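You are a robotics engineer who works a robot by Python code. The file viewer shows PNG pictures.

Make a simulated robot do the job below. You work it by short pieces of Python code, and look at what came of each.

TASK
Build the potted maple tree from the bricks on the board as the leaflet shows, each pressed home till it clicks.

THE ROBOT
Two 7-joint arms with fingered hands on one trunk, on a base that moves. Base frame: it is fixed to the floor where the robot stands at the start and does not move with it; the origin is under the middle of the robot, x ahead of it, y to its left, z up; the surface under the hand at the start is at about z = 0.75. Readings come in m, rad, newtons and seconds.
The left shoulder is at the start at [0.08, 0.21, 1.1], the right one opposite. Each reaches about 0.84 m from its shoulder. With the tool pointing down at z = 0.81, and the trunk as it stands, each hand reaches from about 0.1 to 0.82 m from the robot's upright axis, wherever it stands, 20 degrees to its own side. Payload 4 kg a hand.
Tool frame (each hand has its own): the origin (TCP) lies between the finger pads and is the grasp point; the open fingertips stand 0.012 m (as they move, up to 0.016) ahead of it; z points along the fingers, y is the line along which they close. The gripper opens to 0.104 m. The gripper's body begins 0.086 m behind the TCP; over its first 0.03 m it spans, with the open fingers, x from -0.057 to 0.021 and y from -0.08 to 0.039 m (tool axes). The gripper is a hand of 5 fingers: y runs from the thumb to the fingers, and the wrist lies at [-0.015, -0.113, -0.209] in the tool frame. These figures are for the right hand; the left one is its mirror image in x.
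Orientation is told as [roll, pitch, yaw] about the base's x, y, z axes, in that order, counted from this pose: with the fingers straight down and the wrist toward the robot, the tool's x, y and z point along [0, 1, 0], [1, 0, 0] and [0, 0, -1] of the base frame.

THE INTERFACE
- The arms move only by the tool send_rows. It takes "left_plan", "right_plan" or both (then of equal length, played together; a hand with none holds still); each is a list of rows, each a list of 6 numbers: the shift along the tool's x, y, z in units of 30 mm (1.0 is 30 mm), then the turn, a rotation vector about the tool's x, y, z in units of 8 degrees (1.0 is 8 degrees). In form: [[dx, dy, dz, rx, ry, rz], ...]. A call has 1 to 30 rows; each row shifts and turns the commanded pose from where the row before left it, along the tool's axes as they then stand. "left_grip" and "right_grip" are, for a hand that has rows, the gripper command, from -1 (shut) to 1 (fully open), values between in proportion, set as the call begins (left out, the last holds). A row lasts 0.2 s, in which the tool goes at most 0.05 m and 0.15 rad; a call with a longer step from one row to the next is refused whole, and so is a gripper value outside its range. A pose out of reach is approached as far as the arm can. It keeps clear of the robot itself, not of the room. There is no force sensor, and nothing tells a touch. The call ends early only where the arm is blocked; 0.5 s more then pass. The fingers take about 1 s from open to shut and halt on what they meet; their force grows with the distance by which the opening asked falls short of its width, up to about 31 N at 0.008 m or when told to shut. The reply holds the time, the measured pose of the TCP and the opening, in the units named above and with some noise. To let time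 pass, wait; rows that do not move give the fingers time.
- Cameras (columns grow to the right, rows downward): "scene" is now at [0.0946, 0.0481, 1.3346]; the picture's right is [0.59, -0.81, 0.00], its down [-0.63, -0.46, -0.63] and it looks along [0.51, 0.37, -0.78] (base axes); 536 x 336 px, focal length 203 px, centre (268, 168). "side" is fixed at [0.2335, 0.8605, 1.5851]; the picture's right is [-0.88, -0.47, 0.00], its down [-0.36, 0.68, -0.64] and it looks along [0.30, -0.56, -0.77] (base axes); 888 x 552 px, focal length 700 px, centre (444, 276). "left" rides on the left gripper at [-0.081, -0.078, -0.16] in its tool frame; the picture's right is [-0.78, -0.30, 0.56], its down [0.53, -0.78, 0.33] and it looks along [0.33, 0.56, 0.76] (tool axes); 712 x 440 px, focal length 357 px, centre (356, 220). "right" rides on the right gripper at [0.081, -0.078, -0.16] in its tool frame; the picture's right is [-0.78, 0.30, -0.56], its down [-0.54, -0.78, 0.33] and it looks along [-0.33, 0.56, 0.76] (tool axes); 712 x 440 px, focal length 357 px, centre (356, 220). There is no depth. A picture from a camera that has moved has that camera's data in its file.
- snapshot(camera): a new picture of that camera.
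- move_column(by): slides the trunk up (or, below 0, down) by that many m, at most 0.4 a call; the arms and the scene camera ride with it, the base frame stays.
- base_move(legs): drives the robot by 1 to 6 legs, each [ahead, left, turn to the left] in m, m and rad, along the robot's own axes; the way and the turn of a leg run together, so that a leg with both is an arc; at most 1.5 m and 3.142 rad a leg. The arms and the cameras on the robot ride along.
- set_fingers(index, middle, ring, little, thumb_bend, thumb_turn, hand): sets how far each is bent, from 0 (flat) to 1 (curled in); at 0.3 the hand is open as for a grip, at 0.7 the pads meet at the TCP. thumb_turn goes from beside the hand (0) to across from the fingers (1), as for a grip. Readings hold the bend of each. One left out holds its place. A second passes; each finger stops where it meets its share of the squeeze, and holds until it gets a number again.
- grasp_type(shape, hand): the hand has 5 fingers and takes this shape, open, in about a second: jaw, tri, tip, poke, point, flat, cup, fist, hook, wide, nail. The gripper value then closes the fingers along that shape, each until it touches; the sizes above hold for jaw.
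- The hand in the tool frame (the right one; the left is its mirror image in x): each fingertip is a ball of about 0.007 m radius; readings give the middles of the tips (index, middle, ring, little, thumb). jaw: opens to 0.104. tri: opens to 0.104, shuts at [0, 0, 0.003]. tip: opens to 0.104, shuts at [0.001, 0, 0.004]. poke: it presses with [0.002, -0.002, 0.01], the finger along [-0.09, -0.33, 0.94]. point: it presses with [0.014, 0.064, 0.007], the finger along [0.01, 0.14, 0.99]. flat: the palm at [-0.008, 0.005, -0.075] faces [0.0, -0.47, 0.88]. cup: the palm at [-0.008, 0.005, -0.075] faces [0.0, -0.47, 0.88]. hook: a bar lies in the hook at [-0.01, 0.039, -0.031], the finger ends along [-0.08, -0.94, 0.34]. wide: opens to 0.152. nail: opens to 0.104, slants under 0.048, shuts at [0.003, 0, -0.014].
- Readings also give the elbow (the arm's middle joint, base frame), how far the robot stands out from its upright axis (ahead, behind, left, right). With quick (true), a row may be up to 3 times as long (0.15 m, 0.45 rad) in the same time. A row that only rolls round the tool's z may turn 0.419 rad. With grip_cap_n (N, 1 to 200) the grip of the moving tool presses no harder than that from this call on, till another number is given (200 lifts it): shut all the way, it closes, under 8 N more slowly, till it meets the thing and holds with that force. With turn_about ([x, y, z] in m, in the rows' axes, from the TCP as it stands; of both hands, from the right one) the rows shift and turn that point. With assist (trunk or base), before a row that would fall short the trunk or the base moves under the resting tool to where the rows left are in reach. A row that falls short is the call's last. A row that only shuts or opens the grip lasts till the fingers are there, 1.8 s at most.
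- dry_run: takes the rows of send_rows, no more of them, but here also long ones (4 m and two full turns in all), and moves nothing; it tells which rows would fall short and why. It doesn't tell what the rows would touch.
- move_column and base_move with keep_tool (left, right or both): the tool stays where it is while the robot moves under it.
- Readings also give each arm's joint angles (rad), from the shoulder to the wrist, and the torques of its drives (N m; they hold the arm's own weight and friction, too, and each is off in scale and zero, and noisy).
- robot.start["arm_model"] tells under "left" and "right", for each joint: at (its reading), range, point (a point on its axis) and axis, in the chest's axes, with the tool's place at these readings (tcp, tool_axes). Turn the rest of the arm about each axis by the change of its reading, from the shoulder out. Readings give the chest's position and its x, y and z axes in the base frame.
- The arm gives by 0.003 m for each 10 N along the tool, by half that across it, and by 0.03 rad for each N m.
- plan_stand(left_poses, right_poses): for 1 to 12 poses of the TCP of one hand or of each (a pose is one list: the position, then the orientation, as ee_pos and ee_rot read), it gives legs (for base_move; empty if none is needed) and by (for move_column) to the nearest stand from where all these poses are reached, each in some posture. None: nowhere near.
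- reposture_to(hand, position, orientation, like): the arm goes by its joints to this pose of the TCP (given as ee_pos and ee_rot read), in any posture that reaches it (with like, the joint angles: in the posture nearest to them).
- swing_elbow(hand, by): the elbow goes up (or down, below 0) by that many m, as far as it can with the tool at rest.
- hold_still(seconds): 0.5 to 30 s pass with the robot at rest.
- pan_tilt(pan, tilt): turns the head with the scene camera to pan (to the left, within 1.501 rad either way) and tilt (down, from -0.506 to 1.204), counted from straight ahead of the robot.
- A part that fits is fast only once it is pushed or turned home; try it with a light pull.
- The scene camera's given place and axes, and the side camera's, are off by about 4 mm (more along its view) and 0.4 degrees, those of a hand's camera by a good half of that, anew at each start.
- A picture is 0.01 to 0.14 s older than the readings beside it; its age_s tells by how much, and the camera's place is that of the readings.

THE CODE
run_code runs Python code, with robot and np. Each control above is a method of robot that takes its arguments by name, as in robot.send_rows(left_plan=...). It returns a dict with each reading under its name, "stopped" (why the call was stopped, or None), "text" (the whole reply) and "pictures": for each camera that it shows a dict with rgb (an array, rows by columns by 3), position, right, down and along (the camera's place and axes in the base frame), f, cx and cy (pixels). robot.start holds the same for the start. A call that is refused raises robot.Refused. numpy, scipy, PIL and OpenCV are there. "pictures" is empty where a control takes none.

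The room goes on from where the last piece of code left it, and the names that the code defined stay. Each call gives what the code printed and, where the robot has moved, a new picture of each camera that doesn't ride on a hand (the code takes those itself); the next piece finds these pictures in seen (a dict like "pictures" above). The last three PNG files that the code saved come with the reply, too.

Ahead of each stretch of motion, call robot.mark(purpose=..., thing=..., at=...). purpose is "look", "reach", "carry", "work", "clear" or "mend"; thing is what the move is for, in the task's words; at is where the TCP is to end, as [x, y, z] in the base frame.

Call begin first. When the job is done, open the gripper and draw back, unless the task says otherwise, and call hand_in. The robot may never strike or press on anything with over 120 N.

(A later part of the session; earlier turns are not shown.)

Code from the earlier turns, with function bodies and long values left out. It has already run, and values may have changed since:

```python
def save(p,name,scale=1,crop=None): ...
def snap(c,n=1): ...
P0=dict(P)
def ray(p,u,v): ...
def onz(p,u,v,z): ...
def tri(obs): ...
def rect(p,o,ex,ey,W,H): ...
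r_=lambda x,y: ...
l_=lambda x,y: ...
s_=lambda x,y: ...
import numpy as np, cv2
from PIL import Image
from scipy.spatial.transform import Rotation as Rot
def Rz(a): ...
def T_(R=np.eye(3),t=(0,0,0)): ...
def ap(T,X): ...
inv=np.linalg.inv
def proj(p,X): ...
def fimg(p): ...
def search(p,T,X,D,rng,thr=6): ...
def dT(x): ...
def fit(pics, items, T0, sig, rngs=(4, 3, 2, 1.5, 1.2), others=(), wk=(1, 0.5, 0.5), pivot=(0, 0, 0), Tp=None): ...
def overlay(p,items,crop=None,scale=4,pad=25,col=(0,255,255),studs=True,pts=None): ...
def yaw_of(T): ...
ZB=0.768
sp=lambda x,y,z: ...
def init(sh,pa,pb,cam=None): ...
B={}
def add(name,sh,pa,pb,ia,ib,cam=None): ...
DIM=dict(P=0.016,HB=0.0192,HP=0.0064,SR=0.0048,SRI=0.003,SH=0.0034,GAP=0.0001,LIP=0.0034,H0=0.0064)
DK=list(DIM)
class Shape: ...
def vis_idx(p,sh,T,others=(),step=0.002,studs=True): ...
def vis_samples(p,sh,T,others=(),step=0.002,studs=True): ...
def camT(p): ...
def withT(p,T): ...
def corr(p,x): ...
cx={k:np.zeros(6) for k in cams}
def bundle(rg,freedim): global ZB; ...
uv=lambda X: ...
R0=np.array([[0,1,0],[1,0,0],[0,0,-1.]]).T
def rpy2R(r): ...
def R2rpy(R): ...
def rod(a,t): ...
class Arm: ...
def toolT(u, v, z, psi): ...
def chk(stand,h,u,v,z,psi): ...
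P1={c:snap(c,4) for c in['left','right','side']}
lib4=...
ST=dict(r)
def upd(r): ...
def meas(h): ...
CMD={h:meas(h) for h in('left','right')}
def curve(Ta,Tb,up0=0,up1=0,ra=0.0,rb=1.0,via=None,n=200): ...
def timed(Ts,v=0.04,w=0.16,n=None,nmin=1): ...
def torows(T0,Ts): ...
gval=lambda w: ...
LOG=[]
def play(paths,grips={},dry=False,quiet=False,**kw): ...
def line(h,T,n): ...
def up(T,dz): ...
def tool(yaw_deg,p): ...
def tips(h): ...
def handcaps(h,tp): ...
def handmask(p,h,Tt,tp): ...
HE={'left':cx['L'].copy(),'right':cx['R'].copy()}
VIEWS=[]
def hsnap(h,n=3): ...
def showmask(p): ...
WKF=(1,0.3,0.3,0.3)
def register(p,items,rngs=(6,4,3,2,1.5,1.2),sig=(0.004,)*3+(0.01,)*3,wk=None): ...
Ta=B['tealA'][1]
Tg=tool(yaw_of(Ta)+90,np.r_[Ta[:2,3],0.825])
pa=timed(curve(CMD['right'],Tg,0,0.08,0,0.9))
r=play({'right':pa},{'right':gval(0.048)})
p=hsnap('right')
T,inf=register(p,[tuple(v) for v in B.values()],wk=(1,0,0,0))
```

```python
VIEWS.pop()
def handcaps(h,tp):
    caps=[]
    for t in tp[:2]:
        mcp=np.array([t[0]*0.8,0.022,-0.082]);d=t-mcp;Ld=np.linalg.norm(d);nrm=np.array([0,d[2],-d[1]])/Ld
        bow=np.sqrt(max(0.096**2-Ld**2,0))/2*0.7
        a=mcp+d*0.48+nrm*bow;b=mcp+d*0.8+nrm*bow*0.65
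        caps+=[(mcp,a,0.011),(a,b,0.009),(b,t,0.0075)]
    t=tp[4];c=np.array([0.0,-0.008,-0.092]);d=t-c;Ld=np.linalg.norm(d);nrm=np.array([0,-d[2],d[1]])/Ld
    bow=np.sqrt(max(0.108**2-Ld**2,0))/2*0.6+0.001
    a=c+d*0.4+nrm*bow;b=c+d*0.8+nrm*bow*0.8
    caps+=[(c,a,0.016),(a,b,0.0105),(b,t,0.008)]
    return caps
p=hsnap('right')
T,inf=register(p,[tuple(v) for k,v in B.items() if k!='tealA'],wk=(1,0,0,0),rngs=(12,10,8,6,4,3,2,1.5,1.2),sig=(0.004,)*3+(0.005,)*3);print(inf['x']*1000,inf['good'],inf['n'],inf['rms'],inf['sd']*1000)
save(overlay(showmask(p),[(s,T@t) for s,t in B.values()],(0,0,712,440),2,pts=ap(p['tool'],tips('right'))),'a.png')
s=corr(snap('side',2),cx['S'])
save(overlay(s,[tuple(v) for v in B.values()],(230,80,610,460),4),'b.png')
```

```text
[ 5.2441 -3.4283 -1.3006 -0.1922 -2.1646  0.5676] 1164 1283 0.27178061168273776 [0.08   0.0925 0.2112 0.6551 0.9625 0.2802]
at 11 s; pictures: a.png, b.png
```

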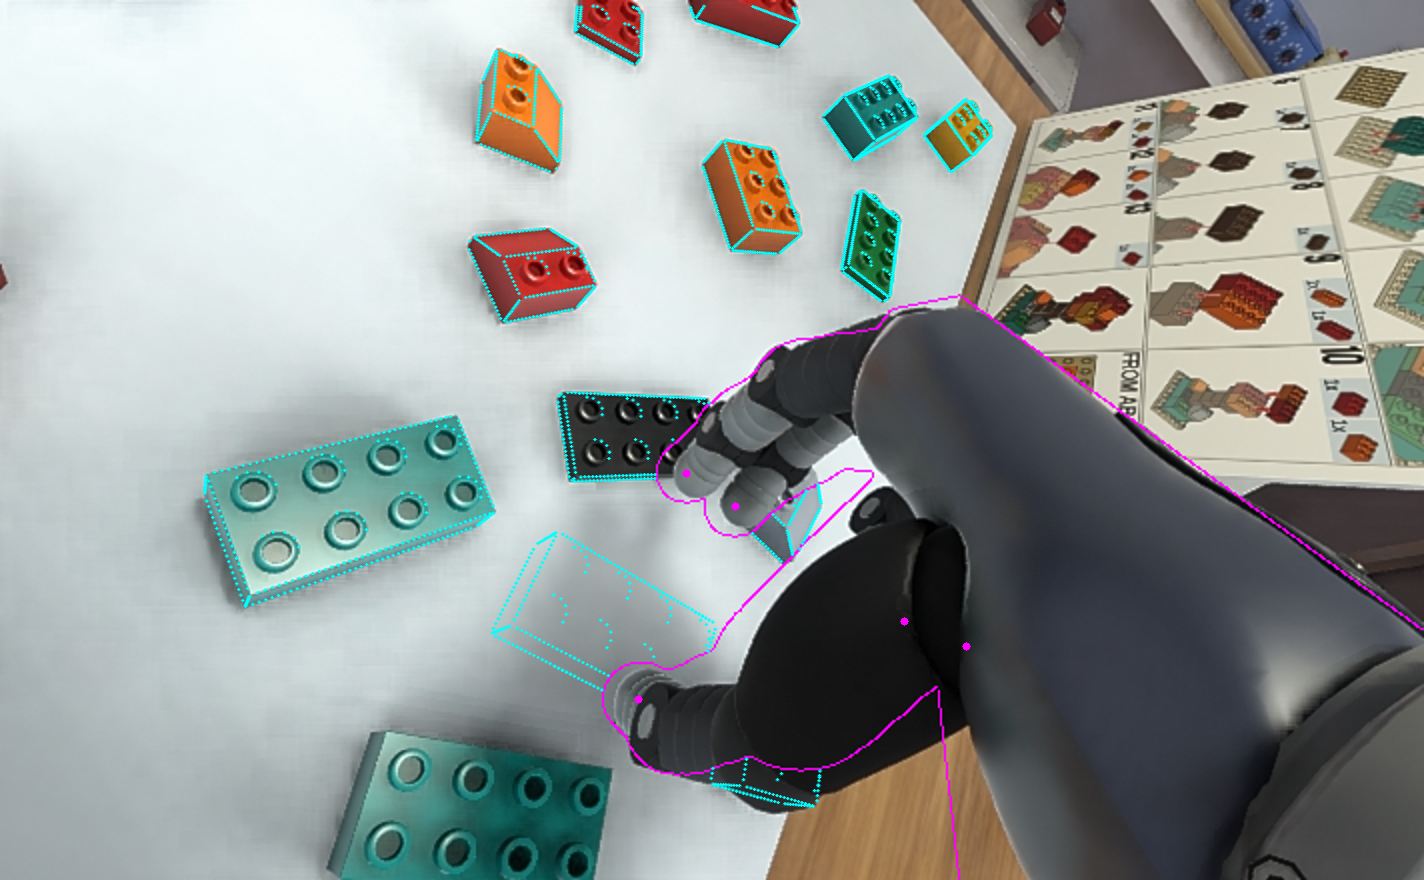

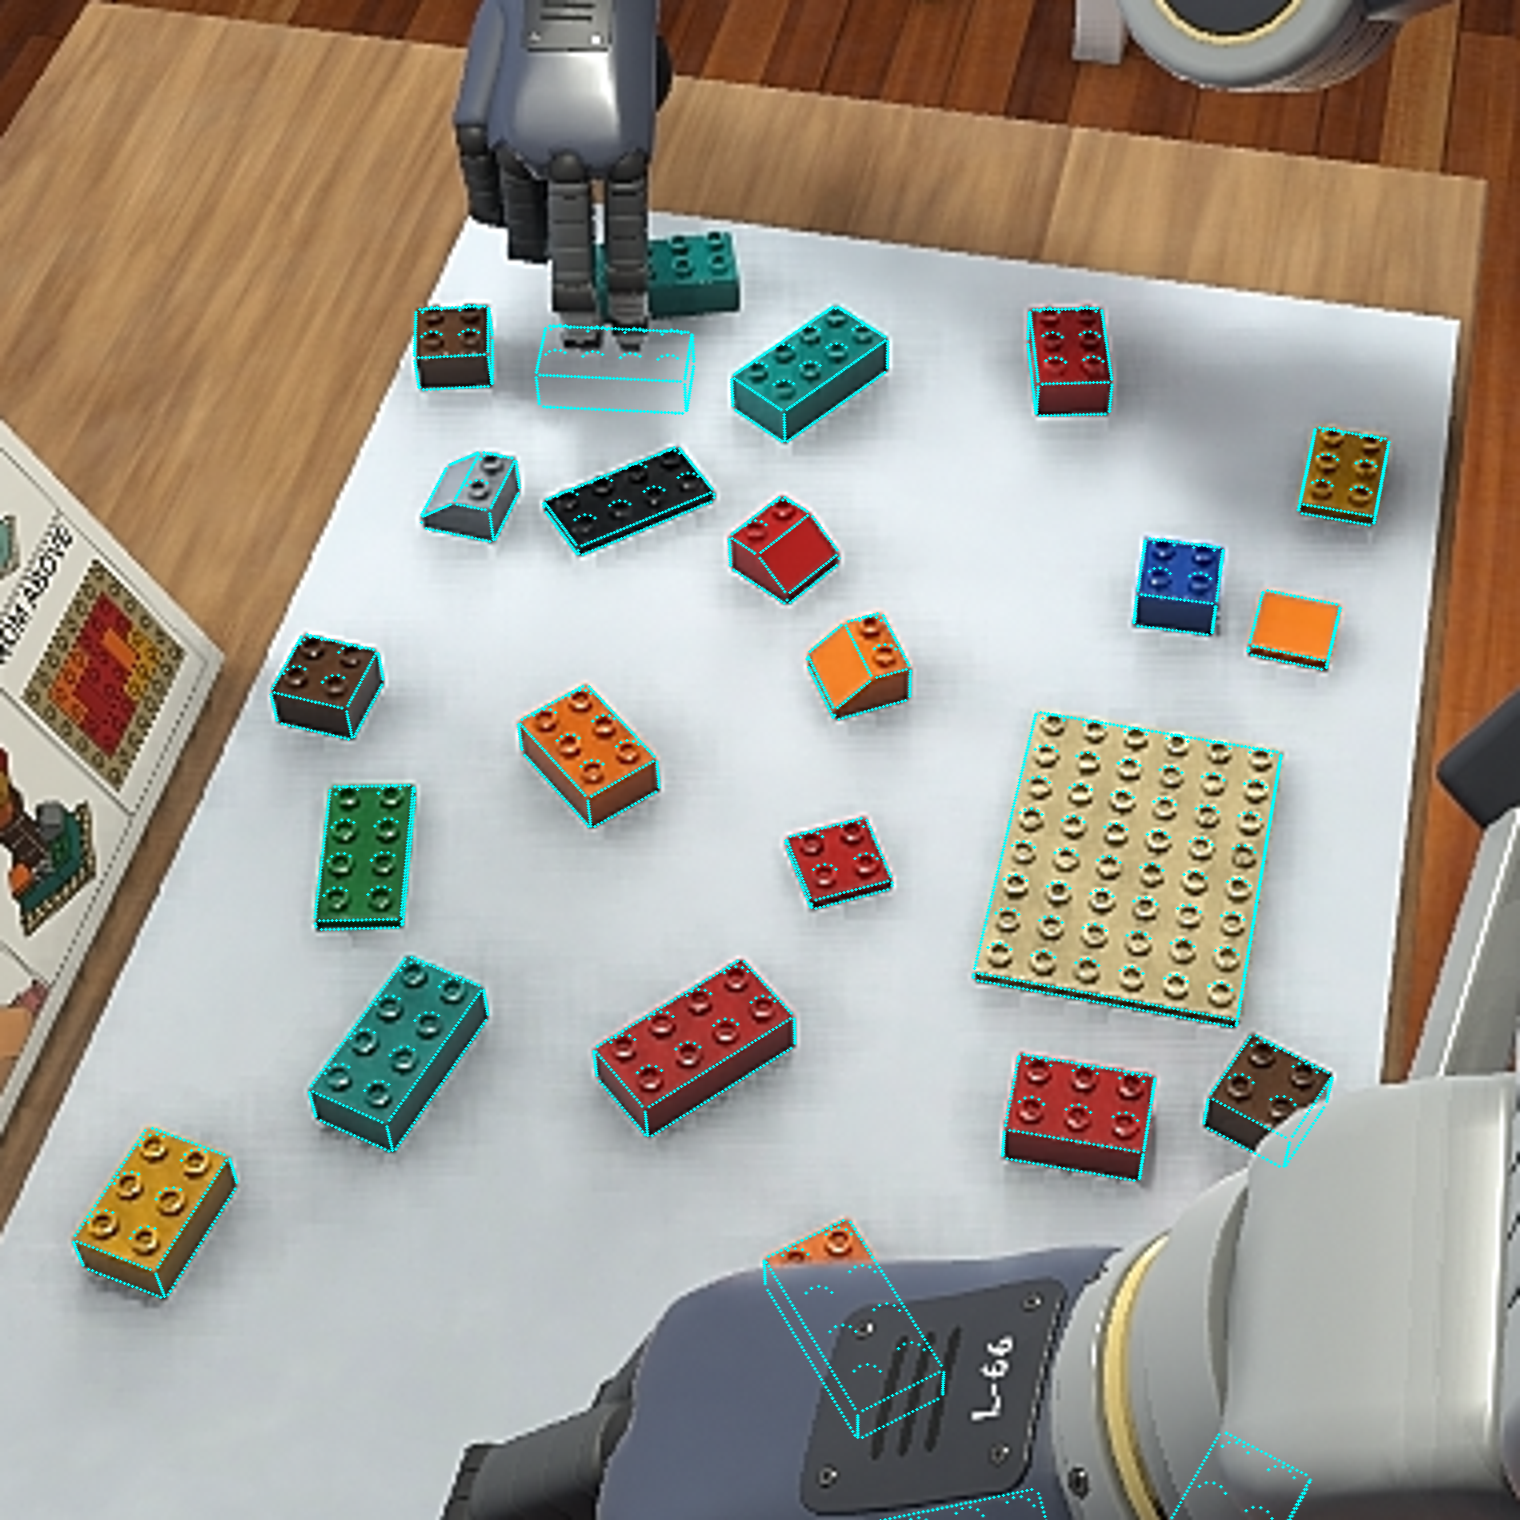

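```python
lib5=r'''
def mkview(p,names): 
    return dict(p=p,names=list(names),e=np.zeros(6))
def viewcam(v,he=None,e=None):
    p=v['p'];he=HE[p['hand']] if he is None else he;e=v['e'] if e is None else e
    Tt=p['tool'];return withT(p,Tt@dT(e)@inv(Tt)@p['given']@dT(he))
def tipobs(p,rg=3,rad=0.007):
    # silhouette samples of the index and middle tips (far half, away from the finger)
    out=[]
    caps=handcaps(p['hand'],p['tips'])
    for i,ci in((0,2),(1,5),(4,8)):
        c=ap(p['tool'],p['tips'][i]);b=ap(p['tool'],caps[ci][0]);w=c-p['position'];w/=np.linalg.norm(w)
        a=c-b;a-=w*(a@w);a/=np.linalg.norm(a);t=np.cross(w,a);an=np.radians(np.arange(-100,101,10))
        e=np.cos(an)[:,None]*a+np.sin(an)[:,None]*t;d=-np.sin(an)[:,None]*a+np.cos(an)[:,None]*t
        X=c+rad*e;q,n,ww=search(p,np.eye(4),X,d,rg);out.append((i,X,e,q,n,ww))
    return out
def bundle2(VW,rg,freedim=(),esig=(0.0007,)*3+(0.003,)*3,wk=(1,0,0,0),verbose=True):
    global ZB
    keys=sorted({k for v in VW for k in v['names']});hs=['left','right','side']
    oV=18;oB=oV+6*len(VW);oZ=oB+3*len(keys);oD=oZ+1;N=oD+len(DK);Hh=np.zeros((N,N));g=np.zeros(N);med=[];e=1e-6;I6=np.eye(6)
    for vi,v in enumerate(VW):
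        p=viewcam(v);h=p['hand'];hi=hs.index(h);rr=[]
        ph=[viewcam(v,he=HE[h]+I6[j]*e) for j in range(6)];pe=[viewcam(v,e=v['e']+I6[j]*e) for j in range(6)]
        for k in v['names']:
            sh,T=MAP[k];st=0.004 if h=='side' else 0.002;stu=sum(wk[1:])>0
            X,D,K,ok,cl=vis_idx(p,sh,T,[tuple(MAP[j]) for j in v['names'] if j!=k and np.linalg.norm(MAP[j][1][:3,3]-T[:3,3])<0.12]+v.get('occ',[]),st,stu)
            if h=='side':ok&=K==0
            if ok.sum()<4:continue
            q,n,w=search(p,T,X[ok],D[ok],rg);w=w*np.array(wk)[K[ok]]
            f=lambda p,T,X:((proj(p,ap(T,X))-q)*n).sum(1);Xo=X[ok];r=f(p,T,Xo);cols=[];J=[]
            for j in range(6):cols+=[hi*6+j,oV+6*vi+j];J+=[f(ph[j],T,Xo)-r,f(pe[j],T,Xo)-r]
            for j,jj in enumerate((0,1,5)):cols.append(oB+3*keys.index(k)+j);J.append(f(p,T@dT(I6[jj]*e),Xo)-r)
            cols.append(oZ);J.append(f(p,T@dT(I6[2]*e),Xo)-r)
            for dk in freedim:
                d0=dict(sh.d);d=dict(d0);d[dk]+=e;X2=sh.set(d).samples(cl,st,stu)[0][ok];sh.set(d0);cols.append(oD+DK.index(dk));J.append(f(p,T,X2)-r)
            J=np.stack(J,1)/e;ww=w/(1+(r/(0.3*rg))**2);Hh[np.ix_(cols,cols)]+=J.T@(J*ww[:,None]);g[cols]+=J.T@(ww*r);rr.append(r[w>0])
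        if h!='side' and v.get('tipw',0)>0:
            p0=withT(p,p['given']@dT(HE[h]))
            for i,X,ee,q,n,w in tipobs(p0,max(rg,2.5),TIPR):
                if i not in v.get('tipi',(0,1)):continue
                f=lambda he:((proj(withT(p,p['given']@dT(he)),X)-q)*n).sum(1);r=f(HE[h])
                J=np.stack([f(HE[h]+I6[j]*e)-r for j in range(6)],1)/e;ww=v['tipw']*w/(1+(r/1.0)**2);cols=list(range(hi*6,hi*6+6))
                Hh[np.ix_(cols,cols)]+=J.T@(J*ww[:,None]);g[cols]+=J.T@(ww*r)
        med.append(np.median(abs(np.concatenate(rr))))
        s2=1/np.array(esig if h!='side' else [1e-6]*6)**2;sl=slice(oV+6*vi,oV+6*vi+6);Hh[sl,sl]+=np.diag(s2);g[sl]+=s2*v['e']
    for hi,h in enumerate(hs):
        s2=1/np.array([.002]*3+[.004]*3 if h!='side' else [.004,.004,.008]+[.007]*3)**2;sl=slice(hi*6,hi*6+6);Hh[sl,sl]+=np.diag(s2);g[sl]+=s2*HE[h]
    for j in range(oB,N):Hh[j,j]+=1e2 if j<oD else 1e6
    d=-np.linalg.solve(Hh,g)
    for hi,h in enumerate(hs):HE[h]=HE[h]+d[hi*6:hi*6+6]
    for vi,v in enumerate(VW):v['e']=v['e']+d[oV+6*vi:oV+6*vi+6]
    ZB+=d[oZ]
    for j,dk in enumerate(DK):DIM[dk]+=d[oD+j]
    for k in MAP:
        a=d[oB+3*keys.index(k):][:3] if k in keys else np.zeros(3)
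        MAP[k][1]=MAP[k][1]@dT(np.array([a[0],a[1],d[oZ],0,0,a[2]]));MAP[k][0].set(DIM)
    if verbose:print(rg,round(ZB,4),{k:round(float(v)*1000,2) for k,v in DIM.items()},np.round(med,2))
    return np.sqrt(np.diag(inv(Hh)))
TIPR=0.007
'''
open('lib5.py','w').write(lib5);exec(lib5)
MAP={k:list(v) for k,v in B.items()}
HE['side']=cx['S'].copy()
def wrap(p,h,Tt,tp):
    p=dict(p);p['hand']=h;p['tool']=Tt;p['tips']=tp;p['given']=camT(p);fimg(p)
    if h!='side':p['mask']=handmask(corr(p,HE[h]),h,Tt,tp)
    return p
st0=robot.start;n0=list(B)
VW=[mkview(wrap(P0[h],h,T_(rpy2R(st0[h+'_ee_rot']),st0[h+'_ee_pos']),np.array(st0[h+'_fingertips'])),n0) for h in('left','right')]
VW.append(mkview(wrap(P0['side'],'side',np.eye(4),None),n0))
for q,_ in VIEWS:
    q['mask']=handmask(q,q['hand'],q['tool'],q['tips']);VW.append(mkview(q,n0))
# new place of the moved teal brick
pc=withT(p,inv(T)@camT(p));z=ZB+DIM['HB']+DIM['SH']
a,b=onz(pc,408/2,769/2,z),onz(pc,590/2,794/2,z);ang=np.arctan2(*(b-a)[1::-1]);c=(a+b)/2-Rz(ang)@[0,0.008,0];c[2]=ZB
MAP['tealA2']=[Shape(4,2,'brick'),T_(Rz(ang),c)]
n1=[k for k in n0 if k!='tealA']+['tealA2']
v=mkview(p,n1);d=inv(p['tool'])@inv(T)@p['tool'];v['e']=np.r_[d[:3,3],Rot.from_matrix(d[:3,:3]).as_rotvec()];VW.append(v)
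s=wrap(snap('side',3),'side',np.eye(4),None);m=np.zeros((552,888),bool);m[375:,330:]=True;m[345:,560:]=True;m[:168,360:393]=True;s['mask']=m
VW.append(mkview(s,n1))
for rg in(3,2,2,1.5,1.5,1.2):sd=bundle2(VW,rg,['P','HB','HP','GAP','H0','LIP'])
print({k:v*1000 for k,v in HE.items()});print(sd[:12]*1000)
for v in VW:print(v['p']['hand'],v['e']*1000)
print(MAP['tealA2'][1][:3,3],yaw_of(MAP['tealA2'][1]))
ims=[]
for v in(VW[3],VW[4],VW[5]):
    q=v['p'];q0=withT(q,q['given']@dT(HE[q['hand']]));ob=tipobs(q0);X=np.concatenate([o[1] for o in ob]);u=proj(q0,X[:42]).mean(0).astype(int)
    cr=(u[0]-45,u[1]-45,u[0]+45,u[1]+135);im=np.array(Image.fromarray(q['rgb']).crop(cr).resize((540,1080),Image.BICUBIC))
    for w in(proj(q0,X)-cr[:2])*6:cv2.circle(im,(int(w[0]),int(w[1])),2,(0,255,255),-1)
    ims.append(im)
save(np.hstack(ims),'a.png')
save(overlay(viewcam(VW[5]),[tuple(MAP[k]) for k in n1],(90,190,330,440),6),'b.png')
```

```text
3 0.7644 {'P': 15.83, 'HB': 18.16, 'HP': 4.96, 'SR': 4.7, 'SRI': 3.0, 'SH': 3.4, 'GAP': 0.17, 'LIP': 5.86, 'H0': 4.42} [0.2  0.16 0.17 0.68 1.23 0.22 0.17]
2 0.7641 {'P': 15.86, 'HB': 18.19, 'HP': 5.13, 'SR': 4.7, 'SRI': 3.0, 'SH': 3.4, 'GAP': 0.2, 'LIP': 5.99, 'H0': 4.44} [0.22 0.18 0.16 0.25 0.51 0.22 0.16]
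2 0.764 {'P': 15.86, 'HB': 18.2, 'HP': 5.2, 'SR': 4.7, 'SRI': 3.0, 'SH': 3.4, 'GAP': 0.21, 'LIP': 6.03, 'H0': 4.49} [0.22 0.17 0.16 0.22 0.21 0.2  0.15]
1.5 0.7639 {'P': 15.88, 'HB': 18.23, 'HP': 5.33, 'SR': 4.7, 'SRI': 3.0, 'SH': 3.4, 'GAP': 0.24, 'LIP': 6.14, 'H0': 4.74} [0.22 0.16 0.15 0.21 0.16 0.19 0.14]
1.5 0.7638 {'P': 15.89, 'HB': 18.24, 'HP': 5.38, 'SR': 4.7, 'SRI': 3.0, 'SH': 3.4, 'GAP': 0.25, 'LIP': 6.18, 'H0': 4.94} [0.21 0.15 0.15 0.2  0.15 0.18 0.15]
1.2 0.7637 {'P': 15.91, 'HB': 18.27, 'HP': 5.42, 'SR': 4.7, 'SRI': 3.0, 'SH': 3.4, 'GAP': 0.27, 'LIP': 6.23, 'H0': 5.21} [0.2  0.15 0.13 0.2  0.14 0.17 0.13]
{'left': array([-0.9516, -0.0722, -0.5332,  2.9544, -0.8061,  1.1216]), 'right': array([ 1.2165, -1.8215,  2.9223, -0.0853,  2.8961, -0.491 ]), 'side': array([-1.8561,  0.3536, -0.575 , -1.0785,  0.0047, -2.3922])}
[1.1727 1.1187 1.2614 2.1529 2.0733 2.1864 0.9915 0.8565 1.1774 1.8172 1.7493 2.0181]
left [ 0.1208 -0.1897  0.182  -0.0874 -0.2482  0.3337]
right [-0.2831  0.6887  0.1396  0.1509 -1.1099  0.0498]
side [-0.  0. -0. -0. -0.  0.]
left [-0.0569  0.1945 -0.2999 -1.0493  0.0934  1.0035]
right [ 0.0652 -0.5443 -0.3416  0.4791 -1.2283  0.1694]
right [ 0.1018  0.2728  0.3156 -0.2946  1.0767  0.5947]
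side [ 0. -0.  0.  0.  0. -0.]
[0.759  0.0529 0.7637] 36.89973508490133
at 11 s; pictures: a.png, b.png
```

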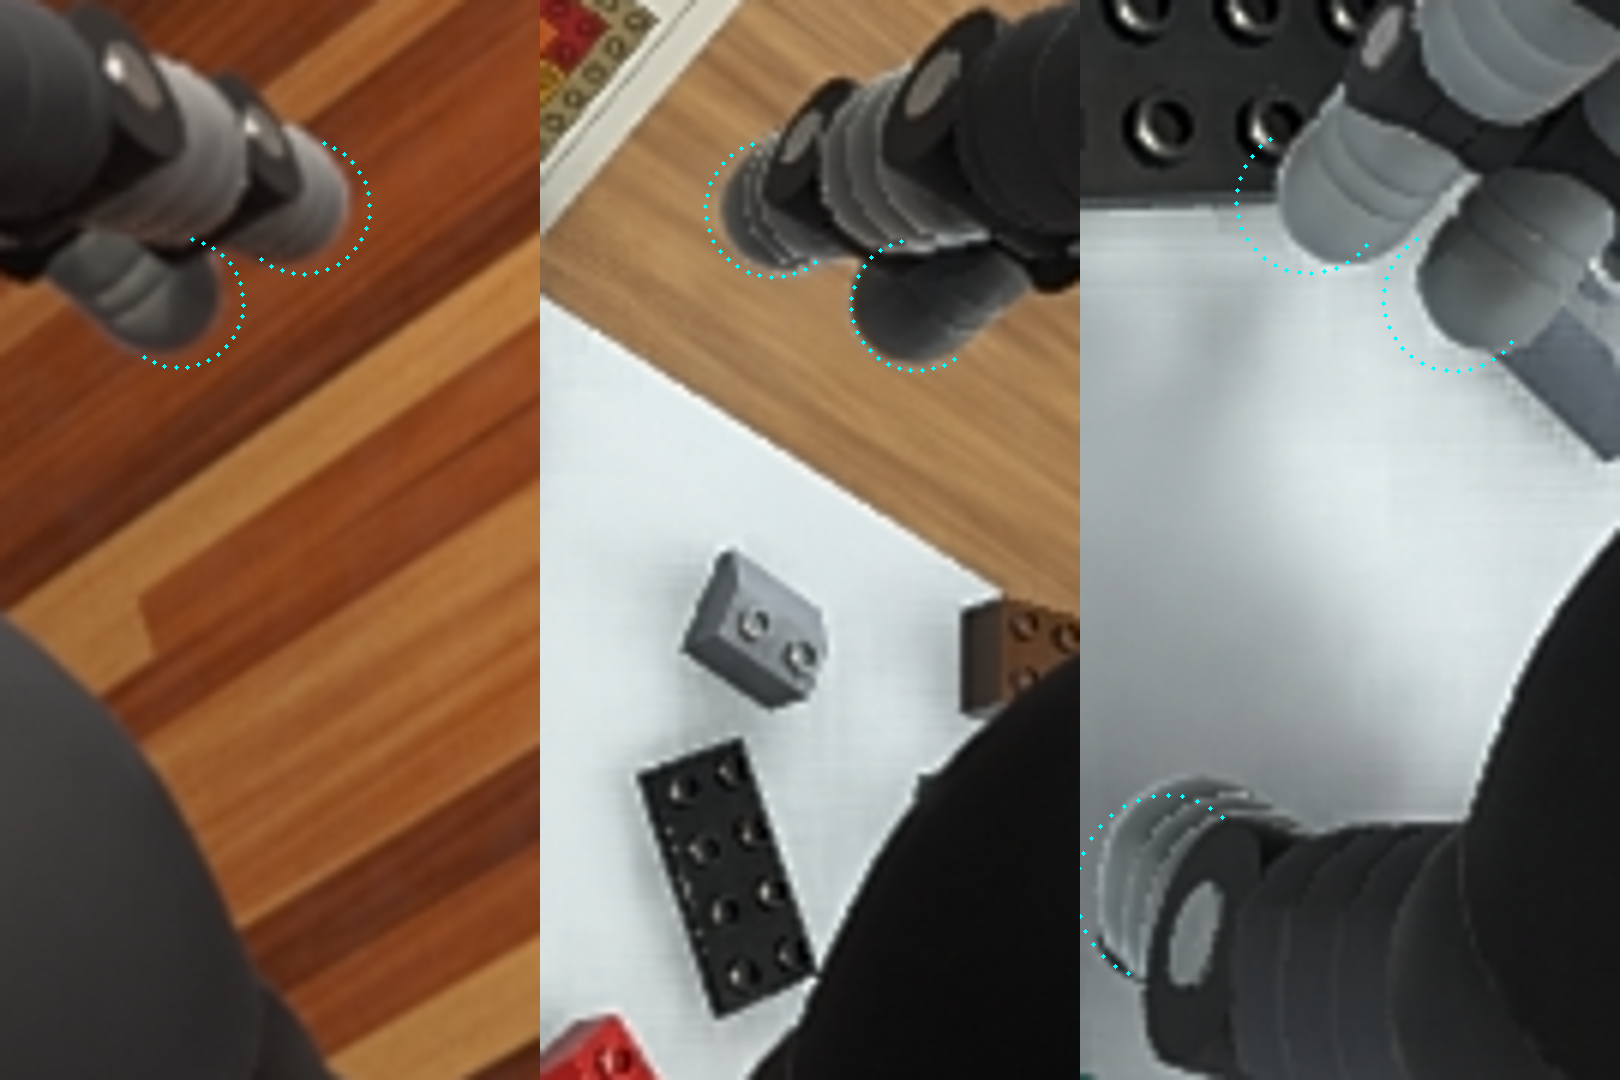

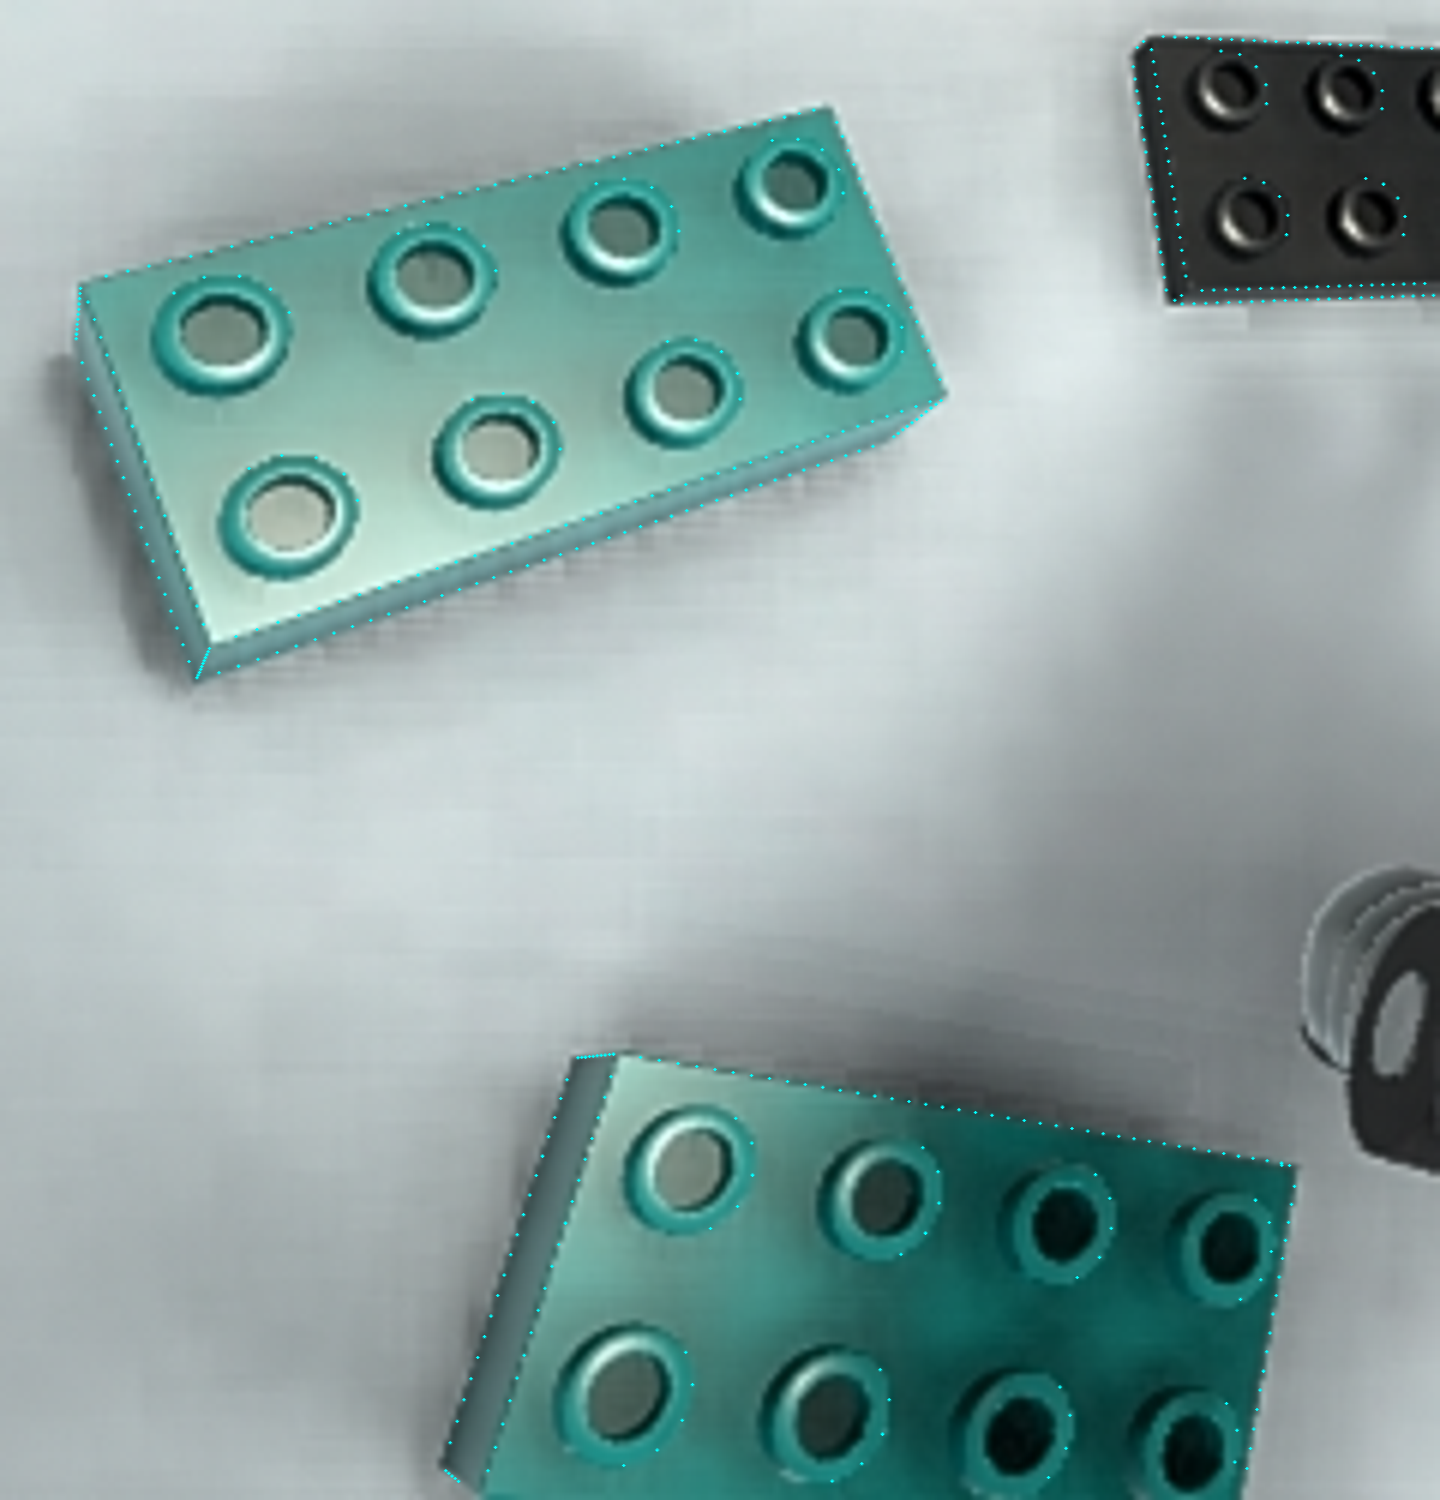

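```python
Ta=MAP['tealA2'][1];Tg=tool(yaw_of(Ta)+90,np.r_[Ta[:2,3],0.806])
pa=timed(curve(CMD['right'],Tg,0,0.015))
d=play({'right':pa+[up(Tg,-0.026)]},dry=True)
if 'every row' in d['text']:
    robot.mark(purpose='reach',thing='first teal brick',at=[*Ta[:2,3].tolist(),0.78])
    r=play({'right':pa})
    p=hsnap('right');VW.append(mkview(p,n1))
    T,inf=register(p,[tuple(MAP[k]) for k in n1],wk=(1,0,0,0));print(inf['x']*1000,inf['good'],inf['n'],inf['rms'],inf['sd']*1000)
    save(overlay(showmask(p),[(MAP[k][0],T@MAP[k][1]) for k in n1],(0,0,712,440),2,pts=ap(p['tool'],tips('right'))),'a.png')
    print(ap(inv(p['tool'])@T@Ta,[0,0,0]))
```

```text
6 rows right hand would fall short: row 6 (row 6: joint 4 at its end (1 is at the shoulder); short by 0.027 m and 0.0 rad; the last pose is in reach with the trunk moved by -0.05 m; with assist the robot looks for a place from which the rows are in reach)
right fingertips at the last pose, as now bent (base frame): [[0.731, 0.071, 0.776], [0.746, 0.082, 0.776], [0.781, 0.061, 0.835], [0.791, 0.068, 0.842], [0.776, 0.026, 0.777]]
at 11 s; pictures: scene, side
```

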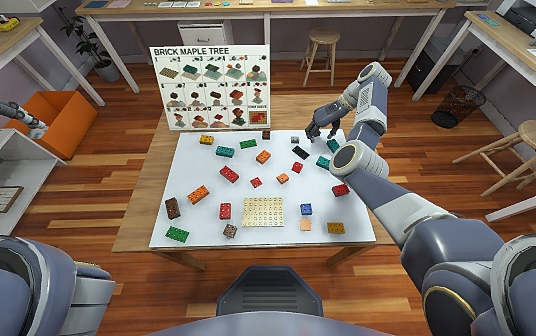

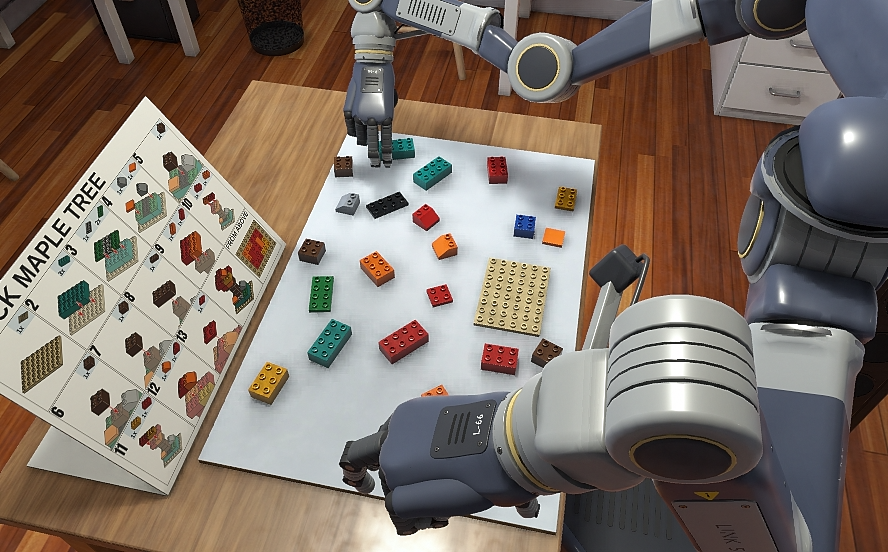

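```python
Ta=MAP['tealB'][1];yw=yaw_of(Ta)+180;Tg=tool(yw,np.r_[Ta[:2,3],0.806])
pa=timed(curve(CMD['right'],Tg,0,0.015))
d=play({'right':pa+[up(Tg,-0.026)]},dry=True)
if 'every row' in d['text']:
    robot.mark(purpose='reach',thing='first teal brick',at=[*Ta[:2,3].tolist(),0.78])
    r=play({'right':pa},{'right':gval(0.078)});print(tips('right'))
    p=hsnap('right');VW.append(mkview(p,n1))
    T,inf=register(p,[tuple(MAP[k]) for k in n1],wk=(1,0,0,0));print(inf['x']*1000,inf['good'],inf['n'],inf['rms'],inf['sd']*1000)
    save(overlay(showmask(p),[(MAP[k][0],T@MAP[k][1]) for k in n1],(0,0,712,440),2,pts=ap(p['tool'],tips('right'))),'a.png')
    print(ap(inv(p['tool'])@T@Ta,[0,0,0]))
```

```text
9 rows every row is in reach
right fingertips at the last pose, as now bent (base frame): [[0.67, 0.108, 0.776], [0.688, 0.103, 0.776], [0.693, 0.062, 0.835], [0.704, 0.058, 0.842], [0.662, 0.045, 0.776]]
right 8 rows t 14.1 pos [0.6687 0.0773 0.8054] meas-cmd mm [-3.6  0.5 -0.6] mrad [ 0. -3.  3.] w 0.077 elbow [0.3882, 0.0797, 0.9198]
[[ 0.0091  0.0463  0.0051]
 [-0.0093  0.0461  0.0044]
 [-0.0252 -0.0076 -0.055 ]
 [-0.0369 -0.0087 -0.0618]
 [ 0.0003 -0.0476  0.0031]]
[-0.2298 -0.879  -0.9782  1.9072  1.5742 -0.7395] 818 930 0.25800889848625025 [0.0683 0.067  0.1322 0.7036 0.975  0.4084]
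[-0.0034 -0.0004  0.0427]
at 14 s; pictures: scene, side, a.png
```

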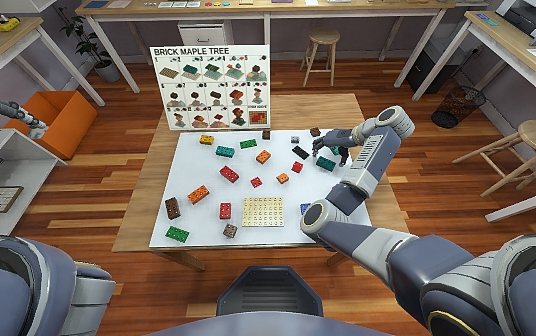

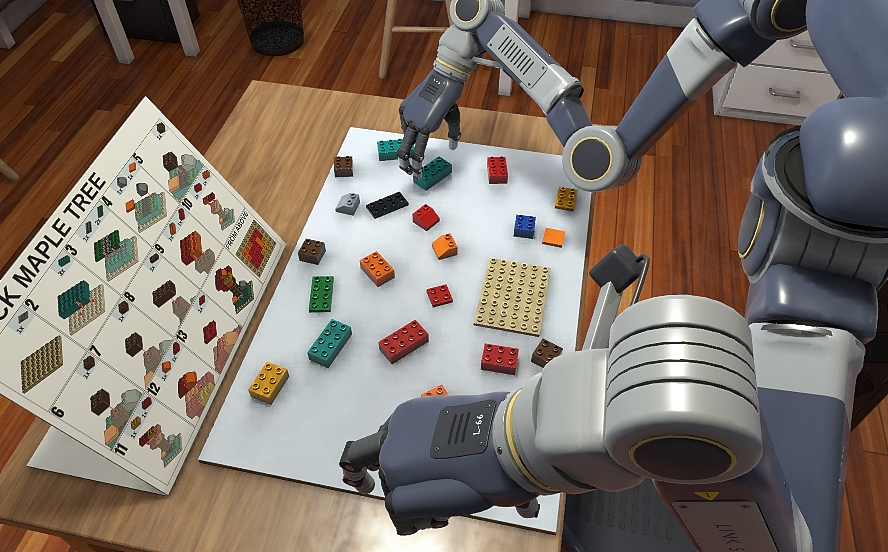

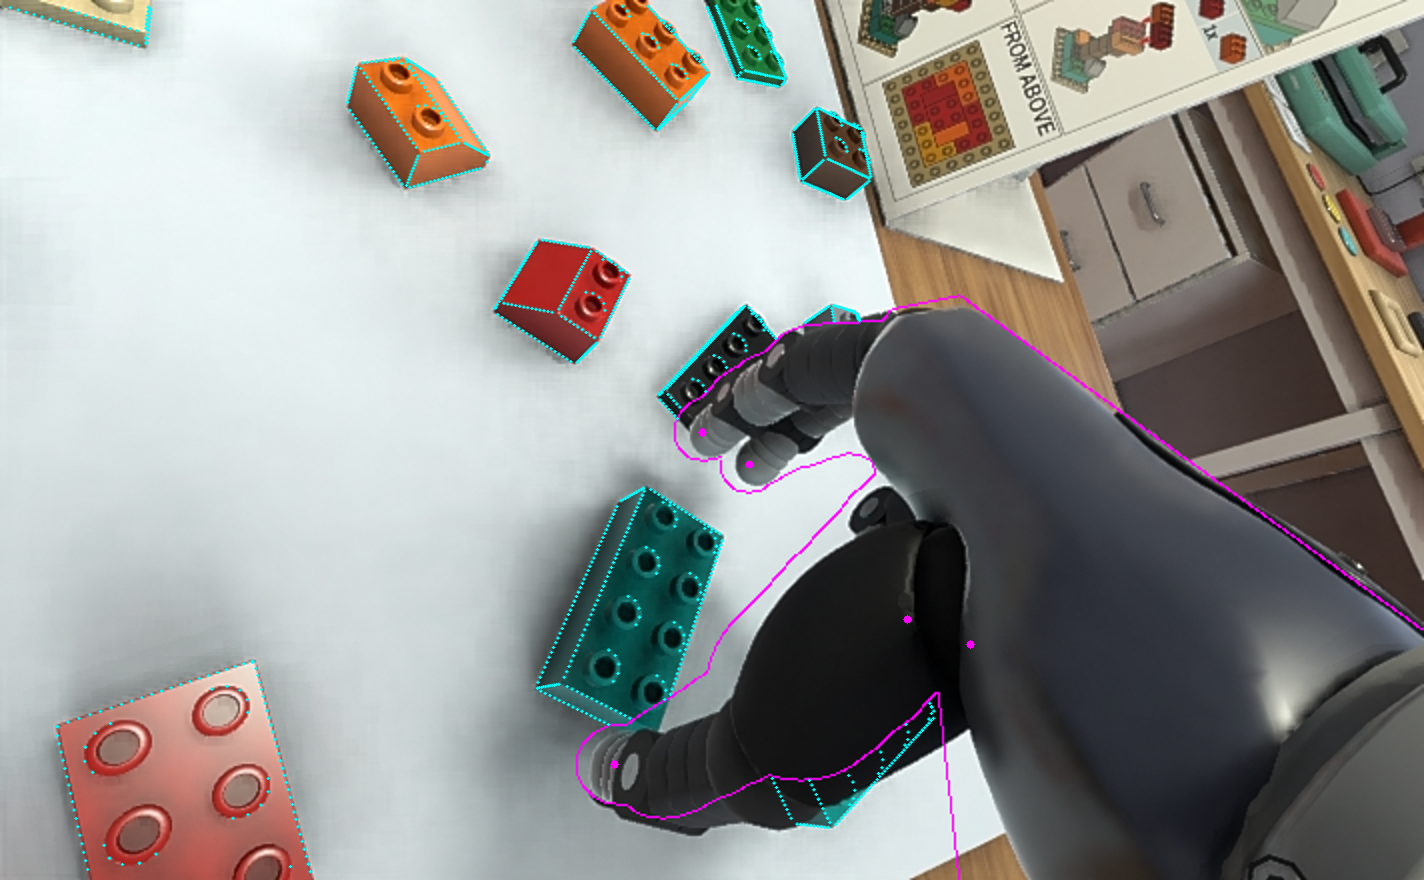

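```python
d=robot.dry_run(right_plan=[[0,0,0,0,0,0]]);print({k:v for k,v in d.items() if k!='pictures'})
print(ap(meas('right'),tips('right')));print(ap(CMD['right'],tips('right')))
print(ST['right_joint angles'],ST['right_joint torques'],ST['chest position'],ST['chest axes'])
for rg in(2,1.5,1.2,1.2):sd=bundle2(VW,rg,['P','HB','HP','GAP','H0','LIP'])
print({k:v*1000 for k,v in HE.items()});print(sd[:12]*1000)
for v in VW:print(v['p']['hand'],v['e']*1000)
save(overlay(viewcam(VW[-1]),[tuple(MAP[k]) for k in n1],(150,0,400,200),6),'b.png')
```

```text
{'stopped': None, 'text': 'every row is in reach\nright fingertips at the last pose, as now bent (base frame): [[0.674, 0.122, 0.802], [0.692, 0.118, 0.802], [0.692, 0.062, 0.861], [0.704, 0.058, 0.868], [0.658, 0.031, 0.802]]', 'every row is in reach': '', 'right fingertips at the last pose, as now bent (base frame)': [[0.674, 0.122, 0.802], [0.692, 0.118, 0.802], [0.692, 0.062, 0.861], [0.704, 0.058, 0.868], [0.658, 0.031, 0.802]]}
[[0.6726 0.1243 0.8003]
 [0.6902 0.1191 0.8011]
 [0.6907 0.0631 0.8605]
 [0.7016 0.0589 0.8673]
 [0.6555 0.0316 0.8023]]
[[0.6763 0.1238 0.8009]
 [0.6939 0.1185 0.8016]
 [0.6945 0.0625 0.861 ]
 [0.7054 0.0583 0.8678]
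 [0.659  0.0311 0.8029]]
[-0.356, 0.684, 0.96, 1.447, 0.108, -1.845, -1.494] [-1.41, 10.66, -1.69, 5.99, 0.75, 0.0, -0.06] [0.1233, 0.1437, 1.1595] [[0.9659, 0.2588, -0.0021], [-0.2588, 0.9659, -0.0011], [0.0017, 0.0016, 1.0]]
2 0.7634 {'P': 15.9, 'HB': 18.3, 'HP': 5.38, 'SR': 4.7, 'SRI': 3.0, 'SH': 3.4, 'GAP': 0.24, 'LIP': 6.17, 'H0': 5.16} [0.2  0.16 0.15 0.2  0.15 0.18 0.15 0.81]
1.5 0.7632 {'P': 15.91, 'HB': 18.35, 'HP': 5.46, 'SR': 4.7, 'SRI': 3.0, 'SH': 3.4, 'GAP': 0.26, 'LIP': 6.26, 'H0': 5.38} [0.21 0.16 0.14 0.21 0.15 0.17 0.14 0.35]
1.2 0.763 {'P': 15.93, 'HB': 18.38, 'HP': 5.51, 'SR': 4.7, 'SRI': 3.0, 'SH': 3.4, 'GAP': 0.28, 'LIP': 6.35, 'H0': 5.56} [0.2  0.15 0.13 0.21 0.14 0.16 0.13 0.2 ]
1.2 0.763 {'P': 15.94, 'HB': 18.4, 'HP': 5.53, 'SR': 4.7, 'SRI': 3.0, 'SH': 3.4, 'GAP': 0.3, 'LIP': 6.4, 'H0': 5.68} [0.2  0.15 0.13 0.2  0.14 0.16 0.13 0.17]
{'left': array([-0.8727,  0.026 , -0.5757,  2.6843, -1.0259,  1.3714]), 'right': array([ 1.2603, -1.9671,  2.9783, -0.6785,  2.6892, -0.7427]), 'side': array([-2.1689,  0.4545, -1.1603, -1.3588,  0.3176, -2.3776])}
[1.1675 1.087  1.2597 2.1437 2.0662 2.1814 0.9705 0.8244 1.1595 1.6543 1.5606 1.8801]
left [ 0.0252 -0.215   0.225   0.1344 -0.2583  0.265 ]
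right [-0.3979  0.5635  0.2567  0.1154 -0.99    0.1287]
side [-0.  0. -0. -0. -0.  0.]
left [ 0.0359  0.2045 -0.3376 -1.224   0.3414  1.0729]
right [ 0.0663 -0.5424 -0.2408  0.3039 -0.6737  0.277 ]
right [ 0.2174 -0.0562  0.6626 -0.5734  0.9873  0.947 ]
side [ 0. -0.  0.  0.  0. -0.]
right [ 0.0008  0.4729 -0.5679  0.9232 -0.69   -0.481 ]
at 14 s; pictures: scene, side, b.png
```

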